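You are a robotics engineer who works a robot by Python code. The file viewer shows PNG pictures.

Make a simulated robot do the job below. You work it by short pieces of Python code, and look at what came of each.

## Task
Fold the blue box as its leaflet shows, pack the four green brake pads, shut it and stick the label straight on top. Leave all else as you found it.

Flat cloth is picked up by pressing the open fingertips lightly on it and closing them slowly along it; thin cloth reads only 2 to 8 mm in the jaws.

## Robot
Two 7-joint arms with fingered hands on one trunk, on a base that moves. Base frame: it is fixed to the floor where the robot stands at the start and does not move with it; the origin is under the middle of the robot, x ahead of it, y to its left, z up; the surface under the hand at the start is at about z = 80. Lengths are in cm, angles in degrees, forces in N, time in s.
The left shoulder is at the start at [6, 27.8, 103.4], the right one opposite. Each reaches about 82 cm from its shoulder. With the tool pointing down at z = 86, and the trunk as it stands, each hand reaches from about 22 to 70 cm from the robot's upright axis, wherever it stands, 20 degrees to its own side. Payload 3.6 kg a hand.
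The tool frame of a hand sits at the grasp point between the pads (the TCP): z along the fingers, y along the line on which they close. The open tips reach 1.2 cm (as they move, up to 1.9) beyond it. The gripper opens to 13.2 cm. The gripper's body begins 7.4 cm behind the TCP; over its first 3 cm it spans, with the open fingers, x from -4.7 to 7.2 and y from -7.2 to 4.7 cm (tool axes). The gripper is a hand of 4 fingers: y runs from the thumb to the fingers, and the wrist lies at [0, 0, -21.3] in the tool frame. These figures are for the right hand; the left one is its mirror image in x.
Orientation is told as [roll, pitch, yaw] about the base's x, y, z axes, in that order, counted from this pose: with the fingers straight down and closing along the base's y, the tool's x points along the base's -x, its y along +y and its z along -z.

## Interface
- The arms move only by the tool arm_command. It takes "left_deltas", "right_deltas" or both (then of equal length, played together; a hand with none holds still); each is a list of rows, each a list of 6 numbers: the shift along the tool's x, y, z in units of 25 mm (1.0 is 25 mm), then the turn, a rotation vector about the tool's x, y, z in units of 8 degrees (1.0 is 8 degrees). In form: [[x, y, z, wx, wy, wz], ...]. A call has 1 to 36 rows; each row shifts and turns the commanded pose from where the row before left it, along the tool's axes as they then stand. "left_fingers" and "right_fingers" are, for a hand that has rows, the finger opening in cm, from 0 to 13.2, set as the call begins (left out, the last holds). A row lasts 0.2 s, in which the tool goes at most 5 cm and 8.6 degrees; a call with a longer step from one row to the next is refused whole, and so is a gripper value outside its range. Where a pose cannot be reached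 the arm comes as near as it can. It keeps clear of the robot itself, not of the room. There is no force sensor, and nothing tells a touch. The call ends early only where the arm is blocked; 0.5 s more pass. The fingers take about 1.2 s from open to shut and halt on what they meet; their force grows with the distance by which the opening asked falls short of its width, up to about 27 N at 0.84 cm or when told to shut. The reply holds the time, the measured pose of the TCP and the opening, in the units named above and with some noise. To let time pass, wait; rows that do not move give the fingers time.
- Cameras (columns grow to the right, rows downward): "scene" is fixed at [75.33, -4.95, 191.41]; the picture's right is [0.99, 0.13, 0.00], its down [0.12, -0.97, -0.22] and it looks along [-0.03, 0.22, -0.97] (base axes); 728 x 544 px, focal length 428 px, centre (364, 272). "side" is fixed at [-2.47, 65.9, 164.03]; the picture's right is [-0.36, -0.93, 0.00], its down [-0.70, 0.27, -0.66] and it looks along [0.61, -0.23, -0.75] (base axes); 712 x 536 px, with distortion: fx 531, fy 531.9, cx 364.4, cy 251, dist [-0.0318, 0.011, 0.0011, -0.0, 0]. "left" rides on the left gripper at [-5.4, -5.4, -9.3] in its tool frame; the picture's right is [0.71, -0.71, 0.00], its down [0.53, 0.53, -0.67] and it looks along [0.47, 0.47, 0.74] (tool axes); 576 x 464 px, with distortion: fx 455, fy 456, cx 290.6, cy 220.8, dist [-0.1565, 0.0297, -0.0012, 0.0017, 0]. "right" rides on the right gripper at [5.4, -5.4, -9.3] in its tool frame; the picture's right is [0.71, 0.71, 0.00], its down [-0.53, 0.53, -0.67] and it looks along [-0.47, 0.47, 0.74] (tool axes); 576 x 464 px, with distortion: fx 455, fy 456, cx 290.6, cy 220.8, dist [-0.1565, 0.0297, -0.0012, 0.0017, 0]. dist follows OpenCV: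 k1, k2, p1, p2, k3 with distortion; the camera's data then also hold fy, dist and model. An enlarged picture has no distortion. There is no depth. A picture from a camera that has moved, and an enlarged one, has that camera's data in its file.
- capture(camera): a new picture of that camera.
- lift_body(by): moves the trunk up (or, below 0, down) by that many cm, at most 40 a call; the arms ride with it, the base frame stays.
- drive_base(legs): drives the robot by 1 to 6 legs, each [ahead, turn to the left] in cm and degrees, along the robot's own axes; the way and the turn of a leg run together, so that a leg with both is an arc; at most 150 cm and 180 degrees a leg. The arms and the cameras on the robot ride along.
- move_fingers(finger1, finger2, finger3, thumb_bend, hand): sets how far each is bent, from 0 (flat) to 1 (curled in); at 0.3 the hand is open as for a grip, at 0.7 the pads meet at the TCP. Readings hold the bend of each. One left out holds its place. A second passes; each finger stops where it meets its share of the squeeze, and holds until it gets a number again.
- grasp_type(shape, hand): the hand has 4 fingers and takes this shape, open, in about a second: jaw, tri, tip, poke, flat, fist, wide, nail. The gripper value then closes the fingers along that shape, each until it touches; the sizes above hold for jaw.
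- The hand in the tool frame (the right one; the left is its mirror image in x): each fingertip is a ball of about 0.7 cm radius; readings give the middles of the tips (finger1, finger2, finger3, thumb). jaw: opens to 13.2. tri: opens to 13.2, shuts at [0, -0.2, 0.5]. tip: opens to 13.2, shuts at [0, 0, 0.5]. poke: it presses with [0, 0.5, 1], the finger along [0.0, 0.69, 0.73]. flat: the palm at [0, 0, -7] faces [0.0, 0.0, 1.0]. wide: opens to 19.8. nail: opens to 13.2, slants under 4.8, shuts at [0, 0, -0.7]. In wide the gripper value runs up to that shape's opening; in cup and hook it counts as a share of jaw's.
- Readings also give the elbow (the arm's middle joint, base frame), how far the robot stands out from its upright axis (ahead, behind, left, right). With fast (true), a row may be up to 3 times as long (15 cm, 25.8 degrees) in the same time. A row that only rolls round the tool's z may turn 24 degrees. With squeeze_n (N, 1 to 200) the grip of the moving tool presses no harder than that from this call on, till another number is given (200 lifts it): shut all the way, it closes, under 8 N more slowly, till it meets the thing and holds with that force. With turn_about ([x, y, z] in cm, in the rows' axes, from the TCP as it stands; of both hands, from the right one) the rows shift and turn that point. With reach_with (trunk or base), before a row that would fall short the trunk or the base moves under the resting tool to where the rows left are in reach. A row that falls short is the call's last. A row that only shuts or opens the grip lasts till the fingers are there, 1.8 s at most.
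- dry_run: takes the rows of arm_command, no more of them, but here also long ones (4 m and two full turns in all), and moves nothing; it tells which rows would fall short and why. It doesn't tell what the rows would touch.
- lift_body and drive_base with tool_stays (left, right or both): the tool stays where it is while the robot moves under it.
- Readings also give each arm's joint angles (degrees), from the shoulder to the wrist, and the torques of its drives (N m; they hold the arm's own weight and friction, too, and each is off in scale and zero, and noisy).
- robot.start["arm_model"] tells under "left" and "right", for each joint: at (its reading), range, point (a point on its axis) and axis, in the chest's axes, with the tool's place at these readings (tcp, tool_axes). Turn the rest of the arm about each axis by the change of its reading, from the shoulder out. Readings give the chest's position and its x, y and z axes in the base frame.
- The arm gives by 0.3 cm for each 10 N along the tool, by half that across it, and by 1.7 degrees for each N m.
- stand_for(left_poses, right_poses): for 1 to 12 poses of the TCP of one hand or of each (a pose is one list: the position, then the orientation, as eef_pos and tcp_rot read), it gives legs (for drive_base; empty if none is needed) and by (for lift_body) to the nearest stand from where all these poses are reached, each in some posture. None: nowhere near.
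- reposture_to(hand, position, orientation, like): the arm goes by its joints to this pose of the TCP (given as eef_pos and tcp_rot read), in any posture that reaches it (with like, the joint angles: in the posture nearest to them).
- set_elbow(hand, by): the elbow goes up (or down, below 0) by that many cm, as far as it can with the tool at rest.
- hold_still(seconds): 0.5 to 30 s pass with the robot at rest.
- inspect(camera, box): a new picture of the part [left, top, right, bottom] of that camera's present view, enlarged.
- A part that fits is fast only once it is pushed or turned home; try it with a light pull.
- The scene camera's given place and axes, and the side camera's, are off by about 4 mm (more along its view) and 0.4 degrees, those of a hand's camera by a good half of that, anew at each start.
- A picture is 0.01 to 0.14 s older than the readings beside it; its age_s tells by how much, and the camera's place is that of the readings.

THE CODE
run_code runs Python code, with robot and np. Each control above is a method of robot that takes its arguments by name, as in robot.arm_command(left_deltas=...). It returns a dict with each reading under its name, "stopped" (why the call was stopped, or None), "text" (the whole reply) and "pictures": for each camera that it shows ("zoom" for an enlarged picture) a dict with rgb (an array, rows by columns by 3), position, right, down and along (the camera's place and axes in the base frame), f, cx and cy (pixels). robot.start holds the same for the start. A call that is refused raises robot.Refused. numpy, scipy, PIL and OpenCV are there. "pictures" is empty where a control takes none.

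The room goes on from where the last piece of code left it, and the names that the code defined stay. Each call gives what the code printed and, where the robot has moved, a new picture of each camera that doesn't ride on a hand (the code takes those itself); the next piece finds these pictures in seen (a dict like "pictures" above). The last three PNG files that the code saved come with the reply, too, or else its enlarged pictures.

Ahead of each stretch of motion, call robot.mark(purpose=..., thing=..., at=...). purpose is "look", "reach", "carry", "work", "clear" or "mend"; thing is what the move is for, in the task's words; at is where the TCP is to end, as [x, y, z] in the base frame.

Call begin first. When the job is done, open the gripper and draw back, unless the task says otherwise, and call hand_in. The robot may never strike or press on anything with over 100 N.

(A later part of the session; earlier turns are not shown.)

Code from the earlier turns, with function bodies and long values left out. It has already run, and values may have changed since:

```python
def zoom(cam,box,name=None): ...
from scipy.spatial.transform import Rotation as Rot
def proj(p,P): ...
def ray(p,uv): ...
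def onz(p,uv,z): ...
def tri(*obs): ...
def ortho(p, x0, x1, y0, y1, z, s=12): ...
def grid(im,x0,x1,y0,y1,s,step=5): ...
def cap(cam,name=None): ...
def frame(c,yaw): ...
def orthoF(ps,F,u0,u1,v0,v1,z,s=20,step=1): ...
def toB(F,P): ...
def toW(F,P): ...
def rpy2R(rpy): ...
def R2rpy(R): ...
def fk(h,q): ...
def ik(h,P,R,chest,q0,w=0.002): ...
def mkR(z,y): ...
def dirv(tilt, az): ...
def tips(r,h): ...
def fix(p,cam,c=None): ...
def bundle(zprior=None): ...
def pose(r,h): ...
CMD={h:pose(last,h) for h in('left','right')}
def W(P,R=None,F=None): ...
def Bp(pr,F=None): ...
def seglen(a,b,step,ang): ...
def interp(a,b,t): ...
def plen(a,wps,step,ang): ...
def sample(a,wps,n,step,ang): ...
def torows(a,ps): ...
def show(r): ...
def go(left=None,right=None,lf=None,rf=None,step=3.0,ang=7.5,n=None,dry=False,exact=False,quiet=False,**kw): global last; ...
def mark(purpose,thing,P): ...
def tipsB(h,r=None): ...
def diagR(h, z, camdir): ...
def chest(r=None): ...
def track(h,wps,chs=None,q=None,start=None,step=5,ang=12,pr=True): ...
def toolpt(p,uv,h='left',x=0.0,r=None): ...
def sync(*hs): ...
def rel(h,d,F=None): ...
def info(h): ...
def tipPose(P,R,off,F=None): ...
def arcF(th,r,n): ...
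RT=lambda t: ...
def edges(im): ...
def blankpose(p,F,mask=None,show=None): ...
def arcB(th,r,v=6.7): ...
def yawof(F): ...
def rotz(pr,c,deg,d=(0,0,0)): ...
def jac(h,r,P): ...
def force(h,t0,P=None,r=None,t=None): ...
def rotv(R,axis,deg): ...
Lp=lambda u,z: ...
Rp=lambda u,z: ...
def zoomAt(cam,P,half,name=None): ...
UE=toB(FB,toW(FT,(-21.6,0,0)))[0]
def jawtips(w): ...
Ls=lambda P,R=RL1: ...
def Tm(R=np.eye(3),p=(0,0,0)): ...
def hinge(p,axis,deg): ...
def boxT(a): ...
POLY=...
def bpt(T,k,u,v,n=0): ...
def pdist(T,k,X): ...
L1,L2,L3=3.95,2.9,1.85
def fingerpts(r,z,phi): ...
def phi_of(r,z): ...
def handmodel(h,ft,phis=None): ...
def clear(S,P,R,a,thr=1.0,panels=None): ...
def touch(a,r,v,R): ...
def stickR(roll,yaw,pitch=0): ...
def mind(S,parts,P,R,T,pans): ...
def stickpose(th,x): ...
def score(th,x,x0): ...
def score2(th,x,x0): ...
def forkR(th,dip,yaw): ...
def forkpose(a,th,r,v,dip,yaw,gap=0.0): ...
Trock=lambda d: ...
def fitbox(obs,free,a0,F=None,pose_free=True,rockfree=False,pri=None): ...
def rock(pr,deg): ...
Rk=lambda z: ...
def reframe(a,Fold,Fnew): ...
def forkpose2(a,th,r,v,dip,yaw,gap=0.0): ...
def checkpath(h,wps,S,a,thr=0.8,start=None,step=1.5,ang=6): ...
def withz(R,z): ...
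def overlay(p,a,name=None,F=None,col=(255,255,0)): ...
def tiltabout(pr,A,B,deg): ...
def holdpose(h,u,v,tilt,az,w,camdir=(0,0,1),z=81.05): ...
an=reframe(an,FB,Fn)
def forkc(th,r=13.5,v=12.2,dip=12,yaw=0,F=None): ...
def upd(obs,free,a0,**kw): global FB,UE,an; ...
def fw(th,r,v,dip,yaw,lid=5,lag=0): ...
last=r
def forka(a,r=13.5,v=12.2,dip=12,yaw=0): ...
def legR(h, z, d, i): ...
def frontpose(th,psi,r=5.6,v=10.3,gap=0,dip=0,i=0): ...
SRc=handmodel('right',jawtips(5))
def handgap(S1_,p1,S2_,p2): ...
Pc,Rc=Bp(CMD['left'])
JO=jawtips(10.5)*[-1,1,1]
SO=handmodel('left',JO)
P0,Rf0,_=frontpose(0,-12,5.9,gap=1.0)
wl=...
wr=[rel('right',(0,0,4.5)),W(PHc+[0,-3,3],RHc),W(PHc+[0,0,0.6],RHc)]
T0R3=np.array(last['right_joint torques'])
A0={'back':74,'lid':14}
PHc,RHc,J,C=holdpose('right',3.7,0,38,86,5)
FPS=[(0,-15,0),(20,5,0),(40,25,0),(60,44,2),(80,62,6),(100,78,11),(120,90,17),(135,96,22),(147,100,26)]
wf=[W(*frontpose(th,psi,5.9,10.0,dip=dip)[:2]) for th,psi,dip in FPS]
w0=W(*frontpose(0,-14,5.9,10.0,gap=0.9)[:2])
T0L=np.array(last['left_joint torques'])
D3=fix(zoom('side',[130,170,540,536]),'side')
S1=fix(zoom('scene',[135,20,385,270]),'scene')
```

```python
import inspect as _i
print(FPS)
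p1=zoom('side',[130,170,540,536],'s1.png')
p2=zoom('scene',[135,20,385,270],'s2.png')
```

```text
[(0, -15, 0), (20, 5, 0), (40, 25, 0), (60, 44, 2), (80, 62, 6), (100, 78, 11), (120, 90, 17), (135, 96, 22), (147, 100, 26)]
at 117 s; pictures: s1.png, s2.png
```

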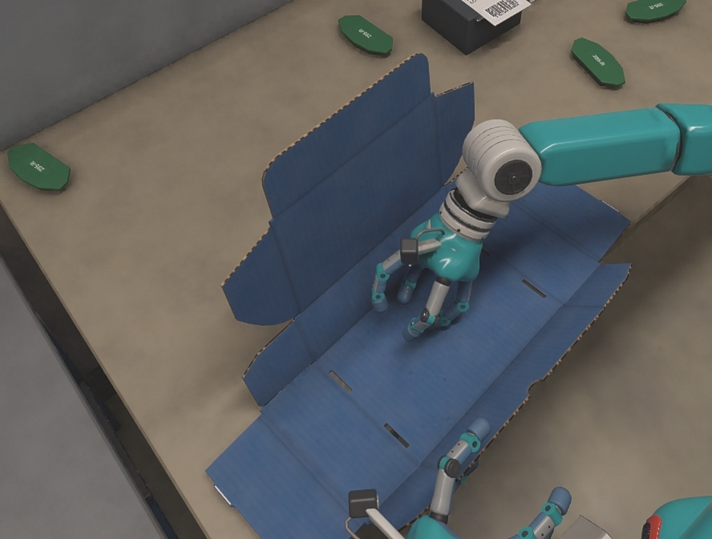

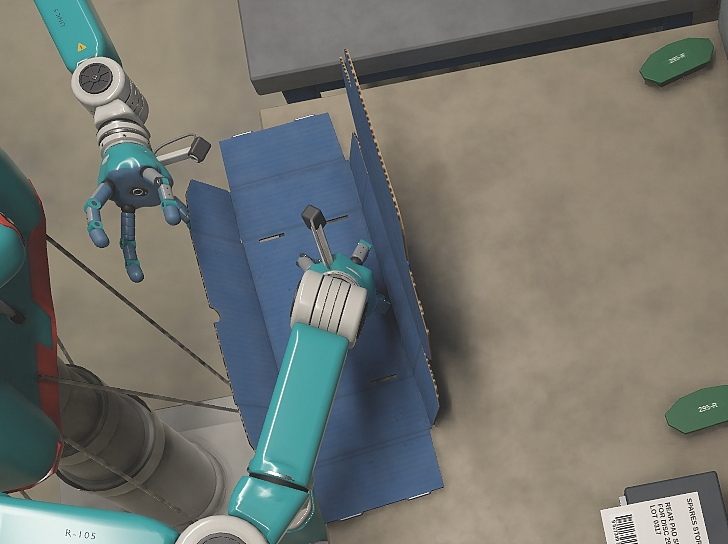

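```python
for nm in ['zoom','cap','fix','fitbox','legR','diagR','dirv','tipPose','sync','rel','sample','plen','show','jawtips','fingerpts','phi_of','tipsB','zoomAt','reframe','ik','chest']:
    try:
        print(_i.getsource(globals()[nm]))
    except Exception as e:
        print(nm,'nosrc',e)
print(POLY)
print(last['text'])
info('left');info('right')
print('fR',force('right',T0R3),'fL',force('left',T0L))
overlay(p1,dict(A0,front=53),'o1.png'); overlay(p2,dict(A0,front=53),'o2.png')
```

```text
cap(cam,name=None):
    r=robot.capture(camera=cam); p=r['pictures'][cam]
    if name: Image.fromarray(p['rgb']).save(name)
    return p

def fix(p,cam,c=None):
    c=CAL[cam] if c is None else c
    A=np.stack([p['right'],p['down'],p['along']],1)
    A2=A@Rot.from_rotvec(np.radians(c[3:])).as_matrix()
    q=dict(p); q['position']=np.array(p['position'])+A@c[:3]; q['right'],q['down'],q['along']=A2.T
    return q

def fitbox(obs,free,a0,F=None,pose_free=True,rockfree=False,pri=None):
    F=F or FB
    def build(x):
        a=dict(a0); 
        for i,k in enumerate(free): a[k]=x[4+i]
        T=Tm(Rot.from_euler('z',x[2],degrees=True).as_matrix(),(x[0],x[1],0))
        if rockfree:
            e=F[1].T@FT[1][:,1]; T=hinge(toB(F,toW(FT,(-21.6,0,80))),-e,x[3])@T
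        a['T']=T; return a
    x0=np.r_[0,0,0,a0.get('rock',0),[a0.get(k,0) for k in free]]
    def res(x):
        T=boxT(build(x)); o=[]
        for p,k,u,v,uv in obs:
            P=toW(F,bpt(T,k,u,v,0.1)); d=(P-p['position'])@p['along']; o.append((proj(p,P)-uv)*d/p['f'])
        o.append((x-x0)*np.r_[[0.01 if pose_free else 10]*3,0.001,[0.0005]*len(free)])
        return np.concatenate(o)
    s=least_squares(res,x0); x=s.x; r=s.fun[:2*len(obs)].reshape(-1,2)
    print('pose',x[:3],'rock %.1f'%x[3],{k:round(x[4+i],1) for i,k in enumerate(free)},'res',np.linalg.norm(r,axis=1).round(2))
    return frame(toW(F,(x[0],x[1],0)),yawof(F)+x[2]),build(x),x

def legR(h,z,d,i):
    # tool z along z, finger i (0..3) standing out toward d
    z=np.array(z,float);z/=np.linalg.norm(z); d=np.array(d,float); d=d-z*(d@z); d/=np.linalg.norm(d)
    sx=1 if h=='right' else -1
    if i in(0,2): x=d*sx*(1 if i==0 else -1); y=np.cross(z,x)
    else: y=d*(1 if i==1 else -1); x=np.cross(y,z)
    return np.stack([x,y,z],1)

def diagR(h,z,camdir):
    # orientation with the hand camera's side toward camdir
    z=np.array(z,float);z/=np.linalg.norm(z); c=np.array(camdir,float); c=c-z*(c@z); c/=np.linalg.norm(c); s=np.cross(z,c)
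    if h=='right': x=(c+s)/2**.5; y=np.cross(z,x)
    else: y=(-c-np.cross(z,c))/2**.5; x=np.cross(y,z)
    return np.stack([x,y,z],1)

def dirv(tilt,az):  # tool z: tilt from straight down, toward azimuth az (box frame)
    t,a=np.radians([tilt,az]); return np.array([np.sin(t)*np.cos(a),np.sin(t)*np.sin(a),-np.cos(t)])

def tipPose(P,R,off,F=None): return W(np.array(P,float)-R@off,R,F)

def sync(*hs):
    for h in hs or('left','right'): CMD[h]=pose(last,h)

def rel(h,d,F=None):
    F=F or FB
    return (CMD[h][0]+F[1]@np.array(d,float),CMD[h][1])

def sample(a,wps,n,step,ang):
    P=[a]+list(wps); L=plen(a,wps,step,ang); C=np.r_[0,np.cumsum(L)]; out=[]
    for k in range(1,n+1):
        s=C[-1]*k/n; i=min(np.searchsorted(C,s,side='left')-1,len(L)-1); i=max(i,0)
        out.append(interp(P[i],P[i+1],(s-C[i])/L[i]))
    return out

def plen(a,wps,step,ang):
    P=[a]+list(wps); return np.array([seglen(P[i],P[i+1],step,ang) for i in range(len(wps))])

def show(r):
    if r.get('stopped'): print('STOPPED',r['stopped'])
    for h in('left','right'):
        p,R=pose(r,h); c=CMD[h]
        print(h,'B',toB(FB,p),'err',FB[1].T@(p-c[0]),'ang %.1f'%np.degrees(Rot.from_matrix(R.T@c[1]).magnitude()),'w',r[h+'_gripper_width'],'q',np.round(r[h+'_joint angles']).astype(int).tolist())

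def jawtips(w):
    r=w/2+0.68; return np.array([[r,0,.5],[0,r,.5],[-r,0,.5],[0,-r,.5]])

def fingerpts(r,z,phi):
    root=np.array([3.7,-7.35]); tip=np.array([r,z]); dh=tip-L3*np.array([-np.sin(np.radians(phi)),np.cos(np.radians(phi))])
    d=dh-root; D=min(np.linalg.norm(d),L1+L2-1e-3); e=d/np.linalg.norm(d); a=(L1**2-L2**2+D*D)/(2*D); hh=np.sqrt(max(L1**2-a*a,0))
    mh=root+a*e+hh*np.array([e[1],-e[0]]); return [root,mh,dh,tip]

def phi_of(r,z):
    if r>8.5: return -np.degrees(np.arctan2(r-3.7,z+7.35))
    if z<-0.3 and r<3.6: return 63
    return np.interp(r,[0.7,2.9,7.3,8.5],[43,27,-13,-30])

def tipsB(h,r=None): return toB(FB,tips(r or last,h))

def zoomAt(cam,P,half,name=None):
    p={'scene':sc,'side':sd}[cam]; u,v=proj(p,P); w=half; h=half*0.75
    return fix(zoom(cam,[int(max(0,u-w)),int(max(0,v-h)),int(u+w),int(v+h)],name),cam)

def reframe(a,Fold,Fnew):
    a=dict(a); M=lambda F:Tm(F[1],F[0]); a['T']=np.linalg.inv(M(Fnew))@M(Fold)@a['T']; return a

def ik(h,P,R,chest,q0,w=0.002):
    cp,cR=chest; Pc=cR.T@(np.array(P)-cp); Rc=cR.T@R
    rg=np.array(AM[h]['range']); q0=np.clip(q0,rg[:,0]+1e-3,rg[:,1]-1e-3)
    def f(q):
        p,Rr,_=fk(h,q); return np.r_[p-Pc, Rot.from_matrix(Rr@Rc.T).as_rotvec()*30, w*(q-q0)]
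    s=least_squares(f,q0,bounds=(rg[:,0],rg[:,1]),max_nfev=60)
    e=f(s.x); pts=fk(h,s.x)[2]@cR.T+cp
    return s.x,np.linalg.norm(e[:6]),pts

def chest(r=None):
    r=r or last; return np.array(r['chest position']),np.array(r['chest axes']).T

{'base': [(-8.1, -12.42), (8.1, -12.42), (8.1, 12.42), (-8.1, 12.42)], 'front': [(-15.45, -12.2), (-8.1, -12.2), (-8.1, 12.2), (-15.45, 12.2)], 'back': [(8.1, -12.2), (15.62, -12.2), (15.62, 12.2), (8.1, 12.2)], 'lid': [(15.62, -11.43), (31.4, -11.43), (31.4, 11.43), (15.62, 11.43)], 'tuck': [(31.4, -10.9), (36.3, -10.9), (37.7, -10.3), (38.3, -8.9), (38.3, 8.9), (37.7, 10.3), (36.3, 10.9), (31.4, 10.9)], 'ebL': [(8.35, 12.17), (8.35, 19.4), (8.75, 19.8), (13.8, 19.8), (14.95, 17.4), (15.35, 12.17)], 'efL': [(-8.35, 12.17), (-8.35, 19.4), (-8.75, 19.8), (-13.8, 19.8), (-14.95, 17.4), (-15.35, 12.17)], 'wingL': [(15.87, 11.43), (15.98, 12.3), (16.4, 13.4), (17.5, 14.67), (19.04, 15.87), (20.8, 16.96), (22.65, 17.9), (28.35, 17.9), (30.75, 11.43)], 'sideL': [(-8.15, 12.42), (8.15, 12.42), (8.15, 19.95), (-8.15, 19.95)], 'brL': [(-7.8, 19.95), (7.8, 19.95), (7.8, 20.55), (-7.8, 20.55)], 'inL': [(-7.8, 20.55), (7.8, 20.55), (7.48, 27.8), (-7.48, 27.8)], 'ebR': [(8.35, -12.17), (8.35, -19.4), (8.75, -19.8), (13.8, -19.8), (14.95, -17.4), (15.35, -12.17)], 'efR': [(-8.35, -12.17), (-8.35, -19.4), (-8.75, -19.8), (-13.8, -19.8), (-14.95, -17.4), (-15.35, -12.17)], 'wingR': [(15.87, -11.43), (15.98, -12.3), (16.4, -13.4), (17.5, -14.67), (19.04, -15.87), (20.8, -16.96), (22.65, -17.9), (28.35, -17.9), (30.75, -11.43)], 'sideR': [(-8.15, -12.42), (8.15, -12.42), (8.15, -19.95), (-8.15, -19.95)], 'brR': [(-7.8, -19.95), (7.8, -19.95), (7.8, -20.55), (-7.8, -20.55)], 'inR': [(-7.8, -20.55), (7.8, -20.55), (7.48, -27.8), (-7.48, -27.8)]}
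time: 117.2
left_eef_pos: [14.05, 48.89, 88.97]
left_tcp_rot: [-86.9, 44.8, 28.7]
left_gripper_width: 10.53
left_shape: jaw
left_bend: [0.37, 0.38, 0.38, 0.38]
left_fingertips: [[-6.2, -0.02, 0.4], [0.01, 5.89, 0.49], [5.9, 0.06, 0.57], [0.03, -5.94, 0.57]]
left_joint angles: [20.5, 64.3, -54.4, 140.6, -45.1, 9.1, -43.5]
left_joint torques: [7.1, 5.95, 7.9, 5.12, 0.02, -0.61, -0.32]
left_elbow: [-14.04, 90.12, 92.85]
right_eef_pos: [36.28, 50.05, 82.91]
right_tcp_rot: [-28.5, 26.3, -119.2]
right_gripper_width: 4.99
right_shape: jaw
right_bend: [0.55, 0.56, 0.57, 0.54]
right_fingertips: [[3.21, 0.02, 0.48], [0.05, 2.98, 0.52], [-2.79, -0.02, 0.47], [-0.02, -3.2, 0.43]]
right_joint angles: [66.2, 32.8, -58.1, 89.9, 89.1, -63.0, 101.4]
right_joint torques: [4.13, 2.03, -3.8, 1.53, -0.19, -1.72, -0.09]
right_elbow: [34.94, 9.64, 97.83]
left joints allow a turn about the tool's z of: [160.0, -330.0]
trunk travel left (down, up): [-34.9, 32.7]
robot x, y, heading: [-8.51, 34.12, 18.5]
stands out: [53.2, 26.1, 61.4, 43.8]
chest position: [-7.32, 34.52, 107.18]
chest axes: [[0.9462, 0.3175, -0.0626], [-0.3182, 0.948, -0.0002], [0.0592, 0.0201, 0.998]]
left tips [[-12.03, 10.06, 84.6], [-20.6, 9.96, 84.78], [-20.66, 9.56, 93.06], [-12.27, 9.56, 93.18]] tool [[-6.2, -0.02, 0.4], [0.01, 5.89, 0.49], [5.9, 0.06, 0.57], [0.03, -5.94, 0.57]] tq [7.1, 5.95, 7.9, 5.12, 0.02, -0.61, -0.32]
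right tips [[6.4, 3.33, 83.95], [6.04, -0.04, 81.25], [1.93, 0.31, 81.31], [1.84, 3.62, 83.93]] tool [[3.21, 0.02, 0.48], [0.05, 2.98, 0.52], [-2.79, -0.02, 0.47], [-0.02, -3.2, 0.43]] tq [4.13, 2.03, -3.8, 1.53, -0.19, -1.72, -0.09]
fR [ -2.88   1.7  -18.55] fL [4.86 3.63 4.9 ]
at 117 s; pictures: o1.png, o2.png
```

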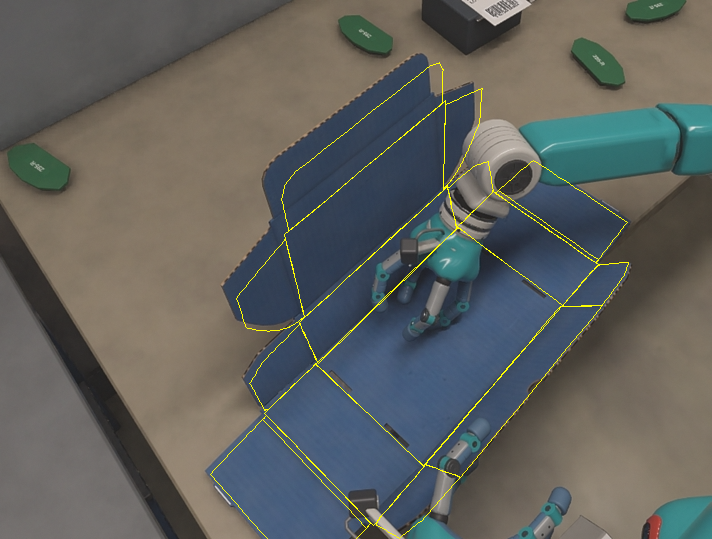

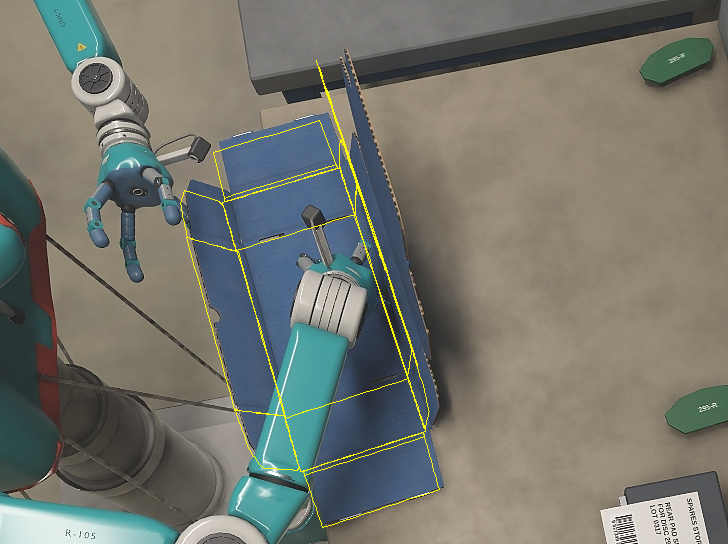

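```python
mark('work','front wall of the blue box',wf[5][0])
r=go(left=wf[4:6],right=[rel('right',(0,0,-0.35))]*1,step=1.2,ang=5)
info('left');info('right')
print('fR',force('right',T0R3),'fL',force('left',T0L))
p1=fix(zoom('side',[130,170,540,536]),'side');p2=fix(zoom('scene',[135,20,385,270]),'scene')
overlay(p1,dict(A0,front=100),'o1.png'); overlay(p2,dict(A0,front=100),'o2.png');
```

```text
left B [-9.58  9.14 92.16] err [-0.38 -0.24  0.28] ang 0.9 w 10.49 q [52, 72, -70, 136, -23, 5, -12]
right B [ 3.93  1.57 82.82] err [0.13 0.11 1.59] ang 0.9 w 5.11 q [66, 33, -58, 90, 89, -63, 101]
left tips [[-8.45, 9.73, 86.55], [-15.35, 8.85, 90.93], [-10.81, 7.51, 97.73], [-3.76, 8.38, 93.24]] tool [[-5.73, 0.01, 0.46], [0.01, 5.89, 0.49], [5.9, 0.06, 0.57], [0.03, -5.94, 0.57]] tq [9.39, 6.98, 8.42, 0.43, -0.05, -0.61, -0.26]
right tips [[6.34, 3.48, 83.88], [6.15, -0.06, 81.06], [1.6, 0.16, 80.96], [1.78, 3.75, 83.85]] tool [[3.21, 0.02, 0.48], [0.02, 3.23, 0.49], [-3.26, 0.07, 0.46], [-0.02, -3.2, 0.43]] tq [1.98, 3.73, -6.79, 0.21, -0.85, -2.84, -0.03]
fR [ -3.12  -1.57 -24.13] fL [6.64 8.06 9.78]
at 119 s; pictures: scene, side, o1.png, o2.png
```

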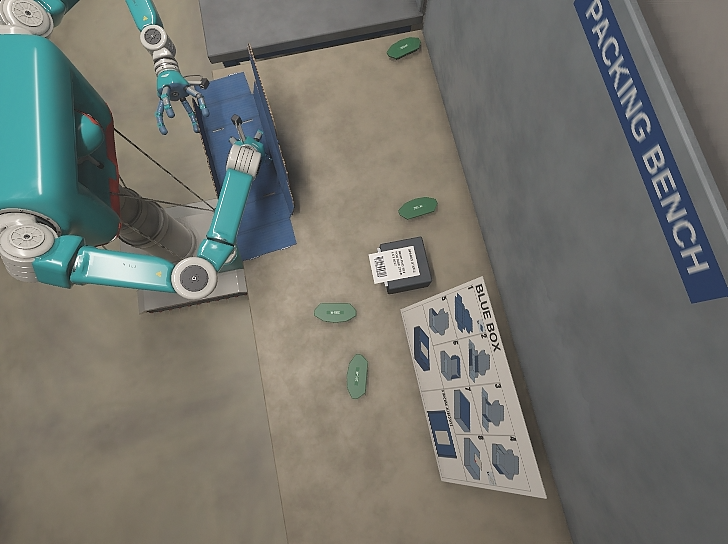

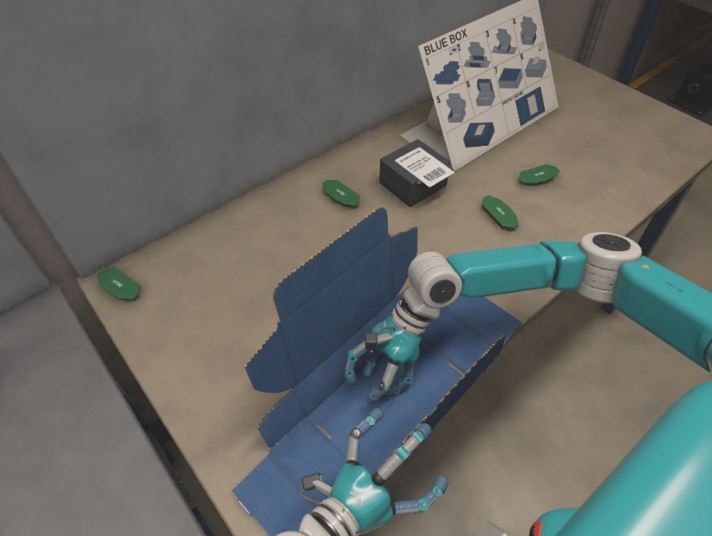

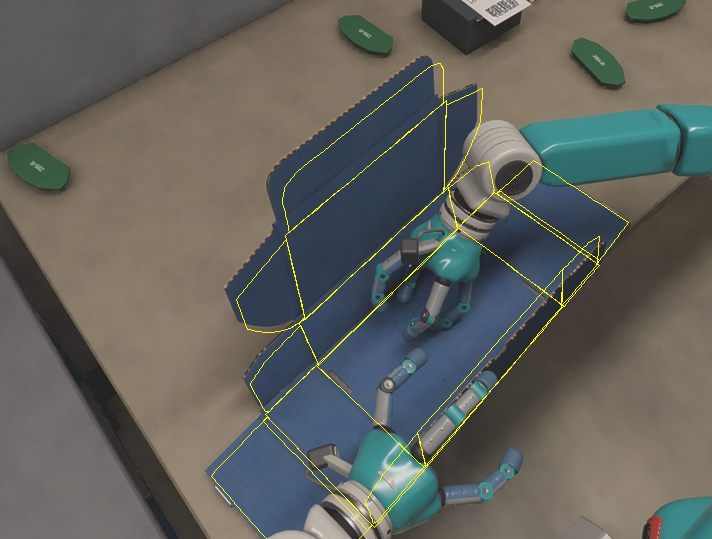

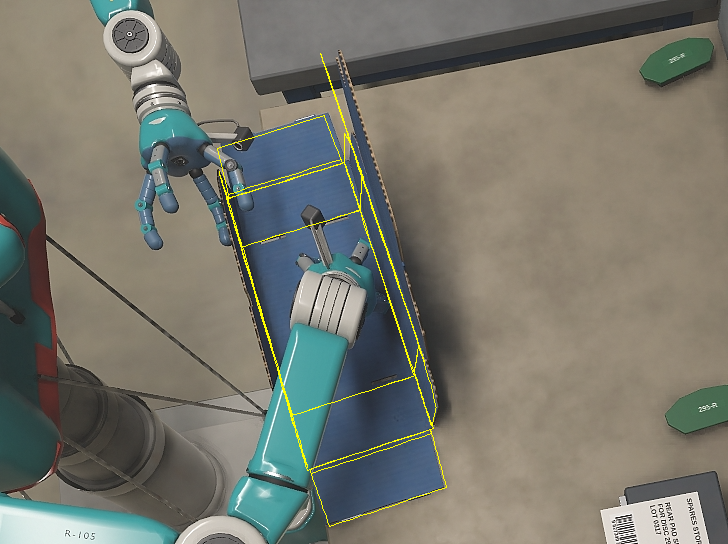

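```python
mark('work','front wall of the blue box',wf[-1][0])
r=go(left=wf[6:],step=1.0,ang=5)
info('left');info('right')
print('fR',force('right',T0R3),'fL',force('left',T0L))
p1=fix(zoom('side',[130,170,540,536]),'side');p2=fix(zoom('scene',[135,20,385,270]),'scene')
overlay(p1,dict(A0,front=140),'o1.png'); overlay(p2,dict(A0,front=140),'o2.png');
```

```text
left B [-2.86  7.6  90.15] err [-0.37 -0.3   0.62] ang 0.7 w 10.45 q [87, 67, -99, 124, -10, 7, 12]
right B [ 3.93  1.57 82.82] err [0.13 0.11 1.59] ang 0.9 w 5.11 q [66, 33, -58, 90, 89, -63, 101]
left tips [[-4.03, 9.64, 84.91], [-8.63, 6.68, 91.03], [-1.74, 4.55, 95.11], [2.96, 7.55, 88.83]] tool [[-5.73, 0.01, 0.46], [0.01, 5.89, 0.49], [5.9, 0.06, 0.57], [0.03, -5.94, 0.57]] tq [9.6, 5.75, 5.15, -2.93, -0.05, -0.81, -0.24]
right tips [[6.34, 3.47, 83.88], [6.15, -0.06, 81.06], [1.6, 0.17, 80.96], [1.79, 3.75, 83.85]] tool [[3.21, 0.02, 0.48], [0.02, 3.23, 0.49], [-3.26, 0.07, 0.46], [-0.02, -3.2, 0.43]] tq [1.36, 3.68, -6.84, 0.16, -0.84, -2.87, -0.07]
fR [ -3.15  -1.25 -24.8 ] fL [8.07 2.73 7.4 ]
at 122 s; pictures: scene, side, o1.png, o2.png
```

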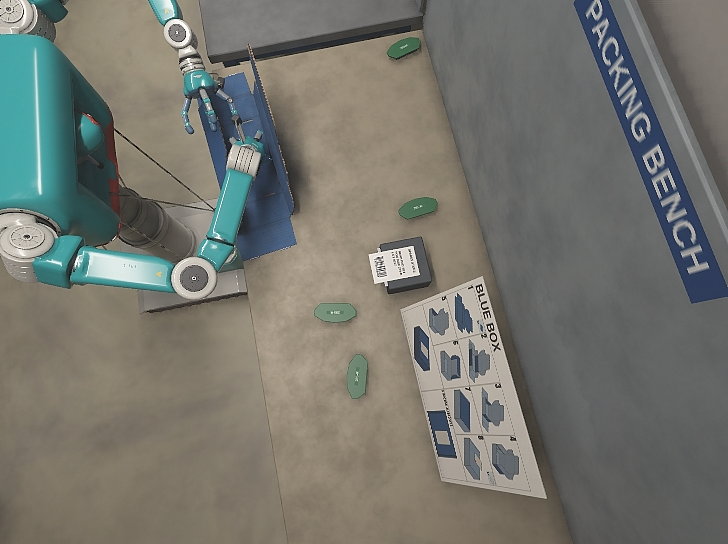

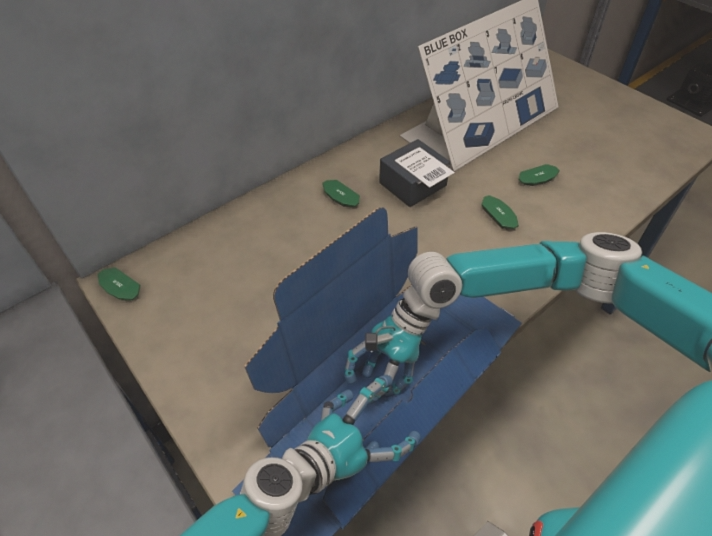

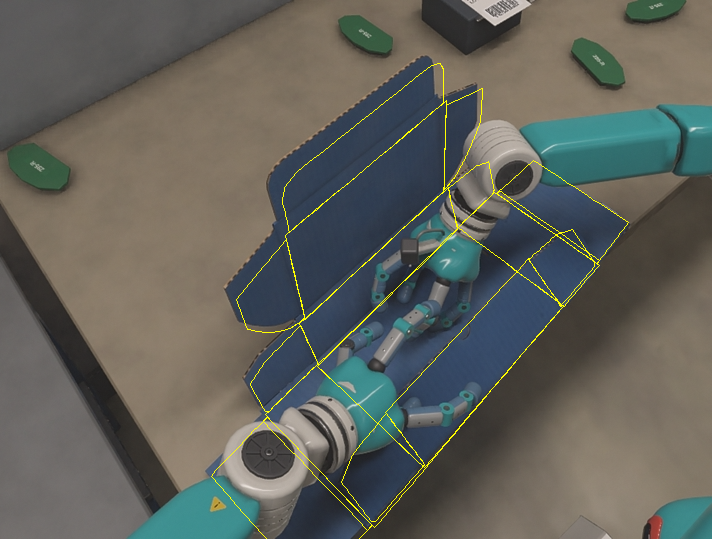

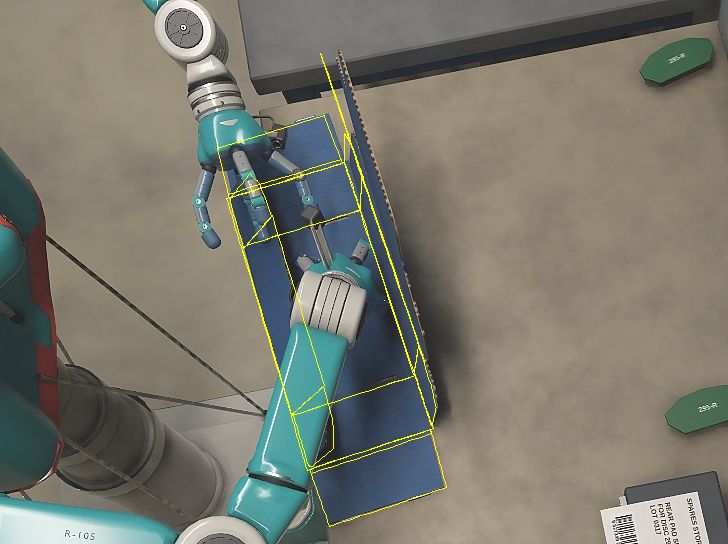

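```python
P,R,a=frontpose(155,102,5.9,10.0,dip=28)
print(P,clear(SO,P,R,dict(A0,front=147),0.8))
track('left',[W(P,R)])
```

```text
[-1.74  7.73 88.75] [('f1', 'front', -0.8, 15), ('f1', 'efL', 0.03, 11)]
left [-1.74  7.73 88.75] q [  88.   65. -101.  121.  -10.    8.   13.] err 0.0 elbow [ -8.  51. 112.] wrist [-2. 27. 99.]
at 122 s; pictures: none, as the robot has not moved
```

```python
mark('work','front wall of the blue box',W(P,R)[0])
r=go(left=[W(P,R)],step=0.6,ang=3)
r=robot.hold_still(seconds=1.5); last=r
info('left');info('right')
print('fR',force('right',T0R3),'fL',force('left',T0L))
p1=fix(zoom('side',[130,170,540,536]),'side');p2=fix(zoom('scene',[135,20,385,270]),'scene')
overlay(p1,dict(A0,front=147),'o1.png'); overlay(p2,dict(A0,front=147),'o2.png');
```

```text
left B [-2.49  7.43 89.57] err [-0.75 -0.3   0.82] ang 1.2 w 10.38 q [90, 66, -103, 122, -9, 7, 15]
right B [ 3.93  1.57 82.82] err [0.13 0.11 1.59] ang 1.0 w 5.11 q [66, 33, -58, 90, 89, -63, 101]
left tips [[-3.82, 9.46, 84.72], [-8.14, 6.27, 90.89], [-1.03, 4.14, 94.57], [3.32, 7.48, 88.22]] tool [[-5.64, -0.02, 0.54], [0.01, 5.89, 0.49], [5.9, 0.06, 0.57], [0.03, -5.94, 0.57]] tq [6.93, 5.24, 0.96, -5.02, -0.44, -1.37, -0.6]
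right tips [[6.34, 3.44, 83.92], [6.12, -0.07, 81.07], [1.6, 0.15, 80.99], [1.79, 3.74, 83.87]] tool [[3.21, 0.02, 0.48], [0.0, 3.21, 0.52], [-3.26, 0.07, 0.46], [-0.02, -3.2, 0.43]] tq [1.77, 3.64, -7.07, 1.3, -0.61, -2.83, -0.06]
fR [ -4.19  -0.97 -23.69] fL [10.86  2.55 -2.42]
at 124 s; pictures: scene, side, o1.png, o2.png
```

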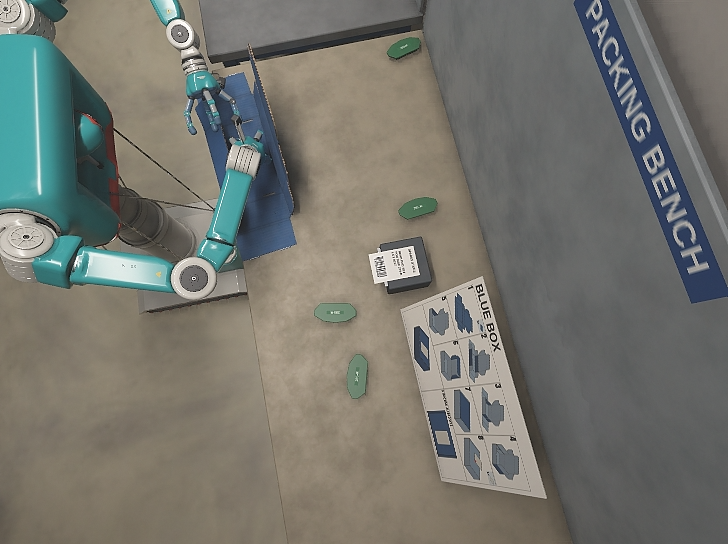

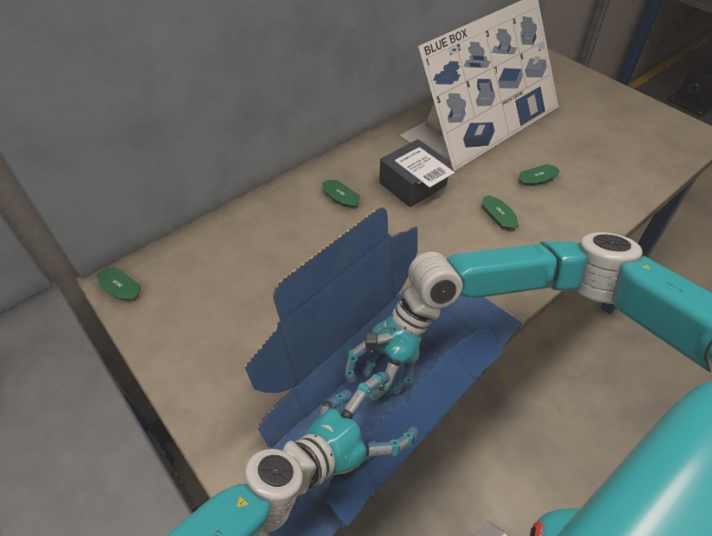

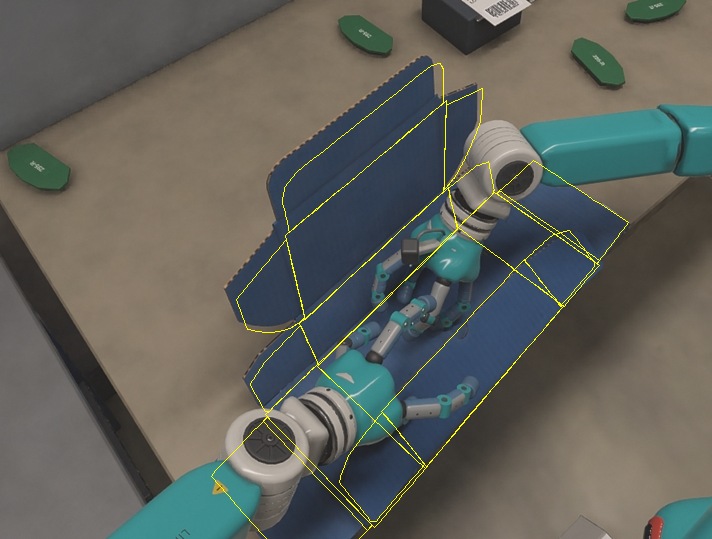

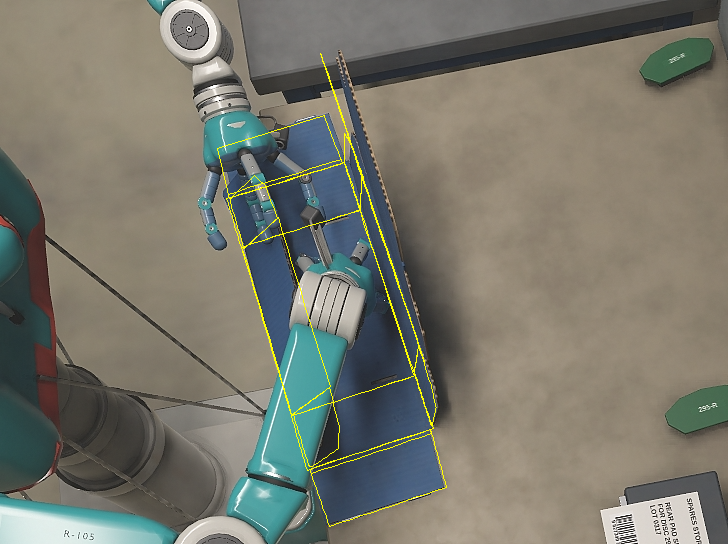

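```python
print(L1,L2,L3)
SCL=handmodel('left',jawtips(0)*[-1,1,1]); SCR=handmodel('right',jawtips(0))
print(SCL['f2'])
SRh=handmodel('right',last['right_fingertips']); PRh=Bp(pose(last,'right'))
print('right cam',SRh['cam'][0,:3]@PRh[1].T+PRh[0])
from scipy.optimize import minimize
def allpts(S): return np.vstack(list(S.values()))
def ornt(h,tilt,az,roll):
    # roll 0: camera on the upper side; + turns about tool z
    z=dirv(tilt,az); up=np.array([np.cos(np.radians(az))*np.cos(np.radians(tilt)),np.sin(np.radians(az))*np.cos(np.radians(tilt)),np.sin(np.radians(tilt))])
    return diagR(h,z,up)@Rot.from_euler('z',roll,degrees=True).as_matrix()
def earpose(h,S,ear,g,r,hh,R,a,gap=0):
    a=dict(a); a[ear]=g; T=boxT(a); su=-1 if ear[1]=='f' else 1; sv=1 if ear[2]=='L' else -1
    c=bpt(T,ear,su*(8.1+hh),sv*(12.17+r),0); n=bpt(T,ear,su*(8.1+hh),sv*(12.17+r),-1)-c
    tp=np.array([S[k][-1,:3] for k in('f1','f2','f3','th')])@R.T; i=np.argmin(tp@n)
    return c+n*(0.85+gap)-tp[i],a
Rn=Bp(CMD['left'])[1]
for roll in range(-180,180,15):
    print(roll,round(np.degrees(Rot.from_matrix(Rn.T@ornt('left',62,-90,roll)).magnitude())),end='; ')
```

```text
3.95 2.9 1.85
[[ 0.    3.7  -7.35  0.8 ]
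 [ 0.    3.63 -6.7   0.8 ]
 [ 0.    3.56 -6.04  0.8 ]
 [ 0.    3.49 -5.39  0.8 ]
 [ 0.    3.43 -4.73  0.8 ]
 [ 0.    3.36 -4.08  0.8 ]
 [ 0.    3.29 -3.42  0.8 ]
 [ 0.    3.02 -2.91  0.8 ]
 [ 0.    2.75 -2.39  0.8 ]
 [ 0.    2.48 -1.88  0.8 ]
 [ 0.    2.21 -1.37  0.8 ]
 [ 0.    1.94 -0.85  0.8 ]
 [ 0.    1.63 -0.51  0.8 ]
 [ 0.    1.31 -0.18  0.8 ]
 [ 0.    1.    0.16  0.8 ]
 [ 0.    0.68  0.5   0.72]]
right cam [ 3.71  1.96 96.44]
-180 31; -165 16; -150 1; -135 14; -120 29; -105 44; -90 59; -75 74; -60 89; -45 104; -30 119; -15 134; 0 149; 15 164; 30 179; 45 166; 60 151; 75 136; 90 121; 105 106; 120 91; 135 76; 150 61; 165 46;
at 124 s; pictures: none, as the robot has not moved
```

```python
def body(S):  # all but the fingertip ends
    return np.vstack([S[k][:-3] for k in('f1','f2','f3','th')]+[S[k] for k in('palm','wrist','cam')])
def gapall(Bd,P,R,a,other=None,pans=None):
    T=boxT(a); X=Bd[:,:3]@R.T+P
    d={k:(pdist(T,k,X)-Bd[:,3]).min() for k in pans or POLY}
    m=X[:,0]>UE-Bd[:,3]
    if m.any(): d['table']=(X[m,2]-Bd[m,3]-np.where(X[m,1]>31.3,81.3,80.0)).min()
    if other is not None: d['hand']=(np.linalg.norm(X[:,None]-other[None,:,:3],axis=-1)-Bd[:,3:4]-other[:,3][None]).min()
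    return d
def placed(S,p): A=allpts(S); return np.c_[A[:,:3]@p[1].T+p[0],A[:,3]]
OR=placed(SRh,PRh); BL=body(SCL); A1=dict(A0,front=72)
def scan(h,S,ear,a,gs,r,hh,other,tilts,azs,rolls,top=4):
    Bd=body(S)
    for g in gs:
        out=[]
        for t in tilts:
            for az in azs:
                for ro in rolls:
                    R=ornt(h,t,az,ro); P,a2=earpose(h,S,ear,g,r,hh,R,a); d=gapall(Bd,P,R,a2,other); k=min(d,key=d.get); out.append((round(float(d[k]),2),k,t,az,ro))
        out.sort(reverse=True); print(g,out[:top])
scan('left',SCL,'efL',A1,(0,45,90,120,150,165),5.3,3.8,OR,(35,45,55),(-130,-110,-90,-70,-50),(180,135))
scan('left',SCL,'ebL',dict(A1,efL=80),(0,45,90,120,150,165),5.3,3.8,OR,(35,45,55),(-130,-110,-90,-70,-50),(180,135))
```

```text
0 [(-0.48, 'efL', 55, -110, 135), (-0.48, 'efL', 45, -110, 135), (-0.49, 'efL', 35, -110, 135), (-0.59, 'efL', 55, -50, 135)]
45 [(0.07, 'efL', 55, -50, 180), (-0.1, 'efL', 55, -50, 135), (-0.13, 'efL', 55, -70, 135), (-0.16, 'efL', 45, -50, 180)]
90 [(0.37, 'efL', 55, -90, 180), (0.21, 'efL', 55, -90, 135), (0.19, 'efL', 55, -70, 135), (0.19, 'efL', 55, -110, 135)]
120 [(0.43, 'efL', 55, -110, 180), (0.41, 'efL', 55, -110, 135), (0.41, 'efL', 55, -130, 135), (0.4, 'efL', 55, -130, 180)]
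150 [(0.34, 'efL', 45, -130, 135), (0.25, 'efL', 45, -130, 180), (0.16, 'efL', 55, -110, 180), (0.13, 'efL', 55, -110, 135)]
165 [(0.25, 'efL', 55, -130, 180), (0.24, 'efL', 55, -130, 135), (0.19, 'efL', 45, -130, 135), (0.12, 'efL', 35, -130, 135)]
0 [(-0.49, 'ebL', 55, -70, 135), (-0.49, 'ebL', 45, -70, 135), (-0.5, 'ebL', 35, -70, 135), (-0.56, 'ebL', 55, -130, 135)]
45 [(0.09, 'ebL', 55, -130, 180), (-0.06, 'ebL', 55, -130, 135), (-0.09, 'ebL', 55, -110, 135), (-0.19, 'ebL', 55, -110, 180)]
90 [(0.37, 'ebL', 55, -90, 180), (0.21, 'ebL', 55, -90, 135), (0.19, 'ebL', 55, -70, 135), (0.19, 'ebL', 55, -110, 135)]
120 [(0.41, 'ebL', 55, -70, 180), (0.39, 'ebL', 55, -70, 135), (0.27, 'ebL', 55, -90, 135), (0.22, 'ebL', 45, -70, 180)]
150 [(0.12, 'ebL', 55, -70, 180), (0.11, 'ebL', 55, -70, 135), (0.05, 'ebL', 45, -70, 135), (0.03, 'ebL', 35, -50, 180)]
165 [(0.09, 'ebL', 35, -50, 135), (0.07, 'ebL', 45, -50, 180), (-0.05, 'ebL', 55, -70, 180), (-0.1, 'ebL', 35, -50, 180)]
at 124 s; pictures: none, as the robot has not moved
```

```python
def earpose2(h,S,ear,g,r,hh,R,a,gap=0):
    a=dict(a); a[ear]=g; T=boxT(a); su=-1 if ear[1]=='f' else 1; sv=1 if ear[2]=='L' else -1
    c=bpt(T,ear,su*(8.1+hh),sv*(12.17+r),0); n=bpt(T,ear,su*(8.1+hh),sv*(12.17+r),-1)-c
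    F=np.vstack([S[k] for k in('f1','f2','f3','th')]); tc=np.array([S[k][-1,:3] for k in('f1','f2','f3','th')]).mean(0)
    s=8.0
    for _ in range(30):
        P=c+n*s-R@tc; d=pdist(T,ear,F[:,:3]@R.T+P)-F[:,3]; e=d.min()-gap
        if abs(e)<0.01: break
        s-=e
    X=(F[:,:3]@R.T+P)[d.argmin()]; Ti=np.linalg.inv(T[ear]); Y=Ti[:3,:3]@X+Ti[:3,3]
    return P,a,(round(abs(Y[1])-12.17,1),round(abs(Y[0])-8.1,1))
def earpath(h,S,ear,a,plan,other,pr=True):
    Bd=allpts(S); out=[]
    for g,r,hh,t,az,ro,gap in plan:
        R=ornt(h,t,az,ro); P,a2,c=earpose2(h,S,ear,g,r,hh,R,a,gap); d=gapall(Bd,P,R,a2,other,[k for k in POLY if k!=ear])
        if pr: print(ear,g,P,'contact r,h',c,sorted([(round(float(v),2),k) for k,v in d.items()])[:3])
        out.append(W(P,R))
    return out
plF=[(0,6.0,3.6,55,-70,180,1.2),(0,6.0,3.6,55,-70,180,0),(30,5.7,3.4,54,-75,180,0),(60,5.4,3.3,52,-82,180,0),(90,5.2,3.3,50,-90,180,0),(120,5.2,3.3,47,-102,180,0),(140,5.2,3.4,45,-112,180,0),(158,5.2,3.4,45,-120,180,0)]
plB=[(0,6.0,3.6,55,-105,180,1.2),(0,6.0,3.6,55,-105,180,0),(30,5.7,3.4,54,-100,180,0),(60,5.4,3.3,52,-95,180,0),(90,5.2,3.3,50,-85,180,0),(120,5.2,3.3,47,-73,180,0),(140,5.2,3.4,45,-64,180,0),(158,5.2,3.4,45,-56,180,0)]
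wF=earpath('left',SCL,'efL',A1,plF,OR); wB=earpath('left',SCL,'ebL',dict(A1,efL=80),plB,OR)
q=track('left',wF+wB)
```

```text
efL 0 [-13.53  18.55  82.48] contact r,h (np.float64(7.8), np.float64(6.3)) [(4.0, 'sideL'), (4.3, 'brL'), (4.31, 'inL')]
efL 0 [-12.26  18.55  82.9 ] contact r,h (np.float64(7.5), np.float64(5.9)) [(3.05, 'sideL'), (3.32, 'brL'), (3.32, 'inL')]
efL 30 [-8.35 18.59 83.95] contact r,h (np.float64(7.6), np.float64(5.2)) [(2.23, 'sideL'), (2.26, 'brL'), (2.29, 'inL')]
efL 60 [-5.44 16.56 84.79] contact r,h (np.float64(7.2), np.float64(4.7)) [(2.38, 'table'), (2.68, 'inL'), (3.07, 'sideL')]
efL 90 [-4.17 13.71 85.2 ] contact r,h (np.float64(4.9), np.float64(3.8)) [(3.0, 'inL'), (3.26, 'table'), (3.49, 'sideL')]
efL 120 [-4.17 11.   85.19] contact r,h (np.float64(5.0), np.float64(3.8)) [(3.32, 'front'), (3.51, 'base'), (3.6, 'sideL')]
efL 140 [-4.9   9.34 85.05] contact r,h (np.float64(4.9), np.float64(4.3)) [(2.78, 'front'), (3.38, 'base'), (3.64, 'table')]
efL 158 [-5.96  8.15 84.7 ] contact r,h (np.float64(4.9), np.float64(4.3)) [(1.7, 'front'), (3.02, 'base'), (3.28, 'table')]
ebL 0 [13.47 18.57 82.65] contact r,h (np.float64(8.1), np.float64(6.7)) [(-1.77, 'table'), (3.86, 'sideL'), (4.16, 'brL')]
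ebL 0 [12.21 18.57 83.01] contact r,h (np.float64(7.7), np.float64(6.3)) [(-1.4, 'table'), (2.93, 'sideL'), (3.2, 'brL')]
ebL 30 [ 8.27 18.65 83.93] contact r,h (np.float64(7.9), np.float64(5.7)) [(-0.25, 'table'), (2.21, 'sideL'), (2.24, 'brL')]
ebL 60 [ 5.29 16.6  84.69] contact r,h (np.float64(7.1), np.float64(4.8)) [(2.28, 'table'), (2.65, 'inL'), (2.81, 'wingL')]
ebL 90 [ 3.98 13.75 85.06] contact r,h (np.float64(5.7), np.float64(3.5)) [(2.87, 'inL'), (3.01, 'wingL'), (3.13, 'table')]
ebL 120 [ 3.99 10.97 85.05] contact r,h (np.float64(4.9), np.float64(3.8)) [(1.62, 'efL'), (3.17, 'wingL'), (3.37, 'base')]
ebL 140 [ 4.73  9.32 84.94] contact r,h (np.float64(4.8), np.float64(4.3)) [(1.16, 'efL'), (2.73, 'back'), (2.82, 'lid')]
ebL 158 [ 5.79  8.14 84.63] contact r,h (np.float64(4.8), np.float64(4.3)) [(0.61, 'efL'), (1.67, 'back'), (2.01, 'lid')]
left [-13.53  18.55  82.48] q [  99.   67. -147.  144.  -57.  -37.   83.] err 2.9 elbow [-10.  52. 115.] wrist [-17.  36.  93.]
left [-12.26  18.55  82.9 ] q [ 101.   68. -147.  144.  -56.  -35.   84.] err 2.2 elbow [-10.  52. 117.] wrist [-16.  35.  94.]
left [-8.35 18.59 83.95] q [ 109.   72. -145.  142.  -57.  -23.   89.] err 0.0 elbow [-12.  53. 119.] wrist [-13.  35.  96.]
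left [-5.44 16.56 84.79] q [ 102.   74. -127.  134.  -61.   -5.   94.] err 0.0 elbow [-12.  54. 118.] wrist [-8. 33. 98.]
left [-4.17 13.71 85.2 ] q [  94.   71. -111.  127.  -55.    9.   87.] err 0.0 elbow [-11.  53. 115.] wrist [-4. 30. 99.]
left [-4.17 11.   85.19] q [  90.   65. -102.  119.  -50.   24.   78.] err 0.0 elbow [ -8.  51. 113.] wrist [ -1.  26. 100.]
left [-4.9   9.34 85.05] q [ 89.  60. -98. 114. -47.  33.  71.] err 0.0 elbow [ -7.  48. 112.] wrist [  1.  23. 100.]
left [-5.96  8.15 84.7 ] q [ 88.  56. -96. 110. -45.  39.  65.] err 0.0 elbow [ -6.  47. 111.] wrist [  2.  21. 100.]
left [13.47 18.57 82.65] q [ 73.  53. -82.  63. -28.  65.  38.] err 0.0 elbow [ -7.  48. 104.] wrist [18. 35. 95.]
left [12.21 18.57 83.01] q [ 73.  55. -83.  69. -28.  63.  40.] err 0.0 elbow [ -7.  49. 105.] wrist [17. 35. 95.]
left [ 8.27 18.65 83.93] q [ 73.  65. -84.  88. -30.  49.  47.] err 0.0 elbow [ -9.  53. 107.] wrist [11. 36. 96.]
left [ 5.29 16.6  84.69] q [ 77.  69. -90. 101. -34.  36.  58.] err 0.0 elbow [-10.  54. 109.] wrist [ 7. 33. 98.]
left [ 3.98 13.75 85.06] q [  90.   67. -106.  112.  -38.   16.   73.] err 0.0 elbow [ -9.  52. 114.] wrist [ 3. 30. 99.]
left [ 3.99 10.97 85.05] q [ 110.   57. -128.  117.  -29.   -5.   84.] err 0.0 elbow [ -7.  45. 120.] wrist [ -1.  26. 100.]
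left [ 4.73  9.32 84.94] q [ 117.   47. -135.  118.  -17.  -15.   87.] err 0.0 elbow [ -7.  40. 123.] wrist [ -2.  23. 100.]
left [ 5.79  8.14 84.63] q [ 120.   41. -136.  118.   -8.  -22.   91.] err 0.0 elbow [ -7.  36. 124.] wrist [ -3.  21. 100.]
at 124 s; pictures: none, as the robot has not moved
```

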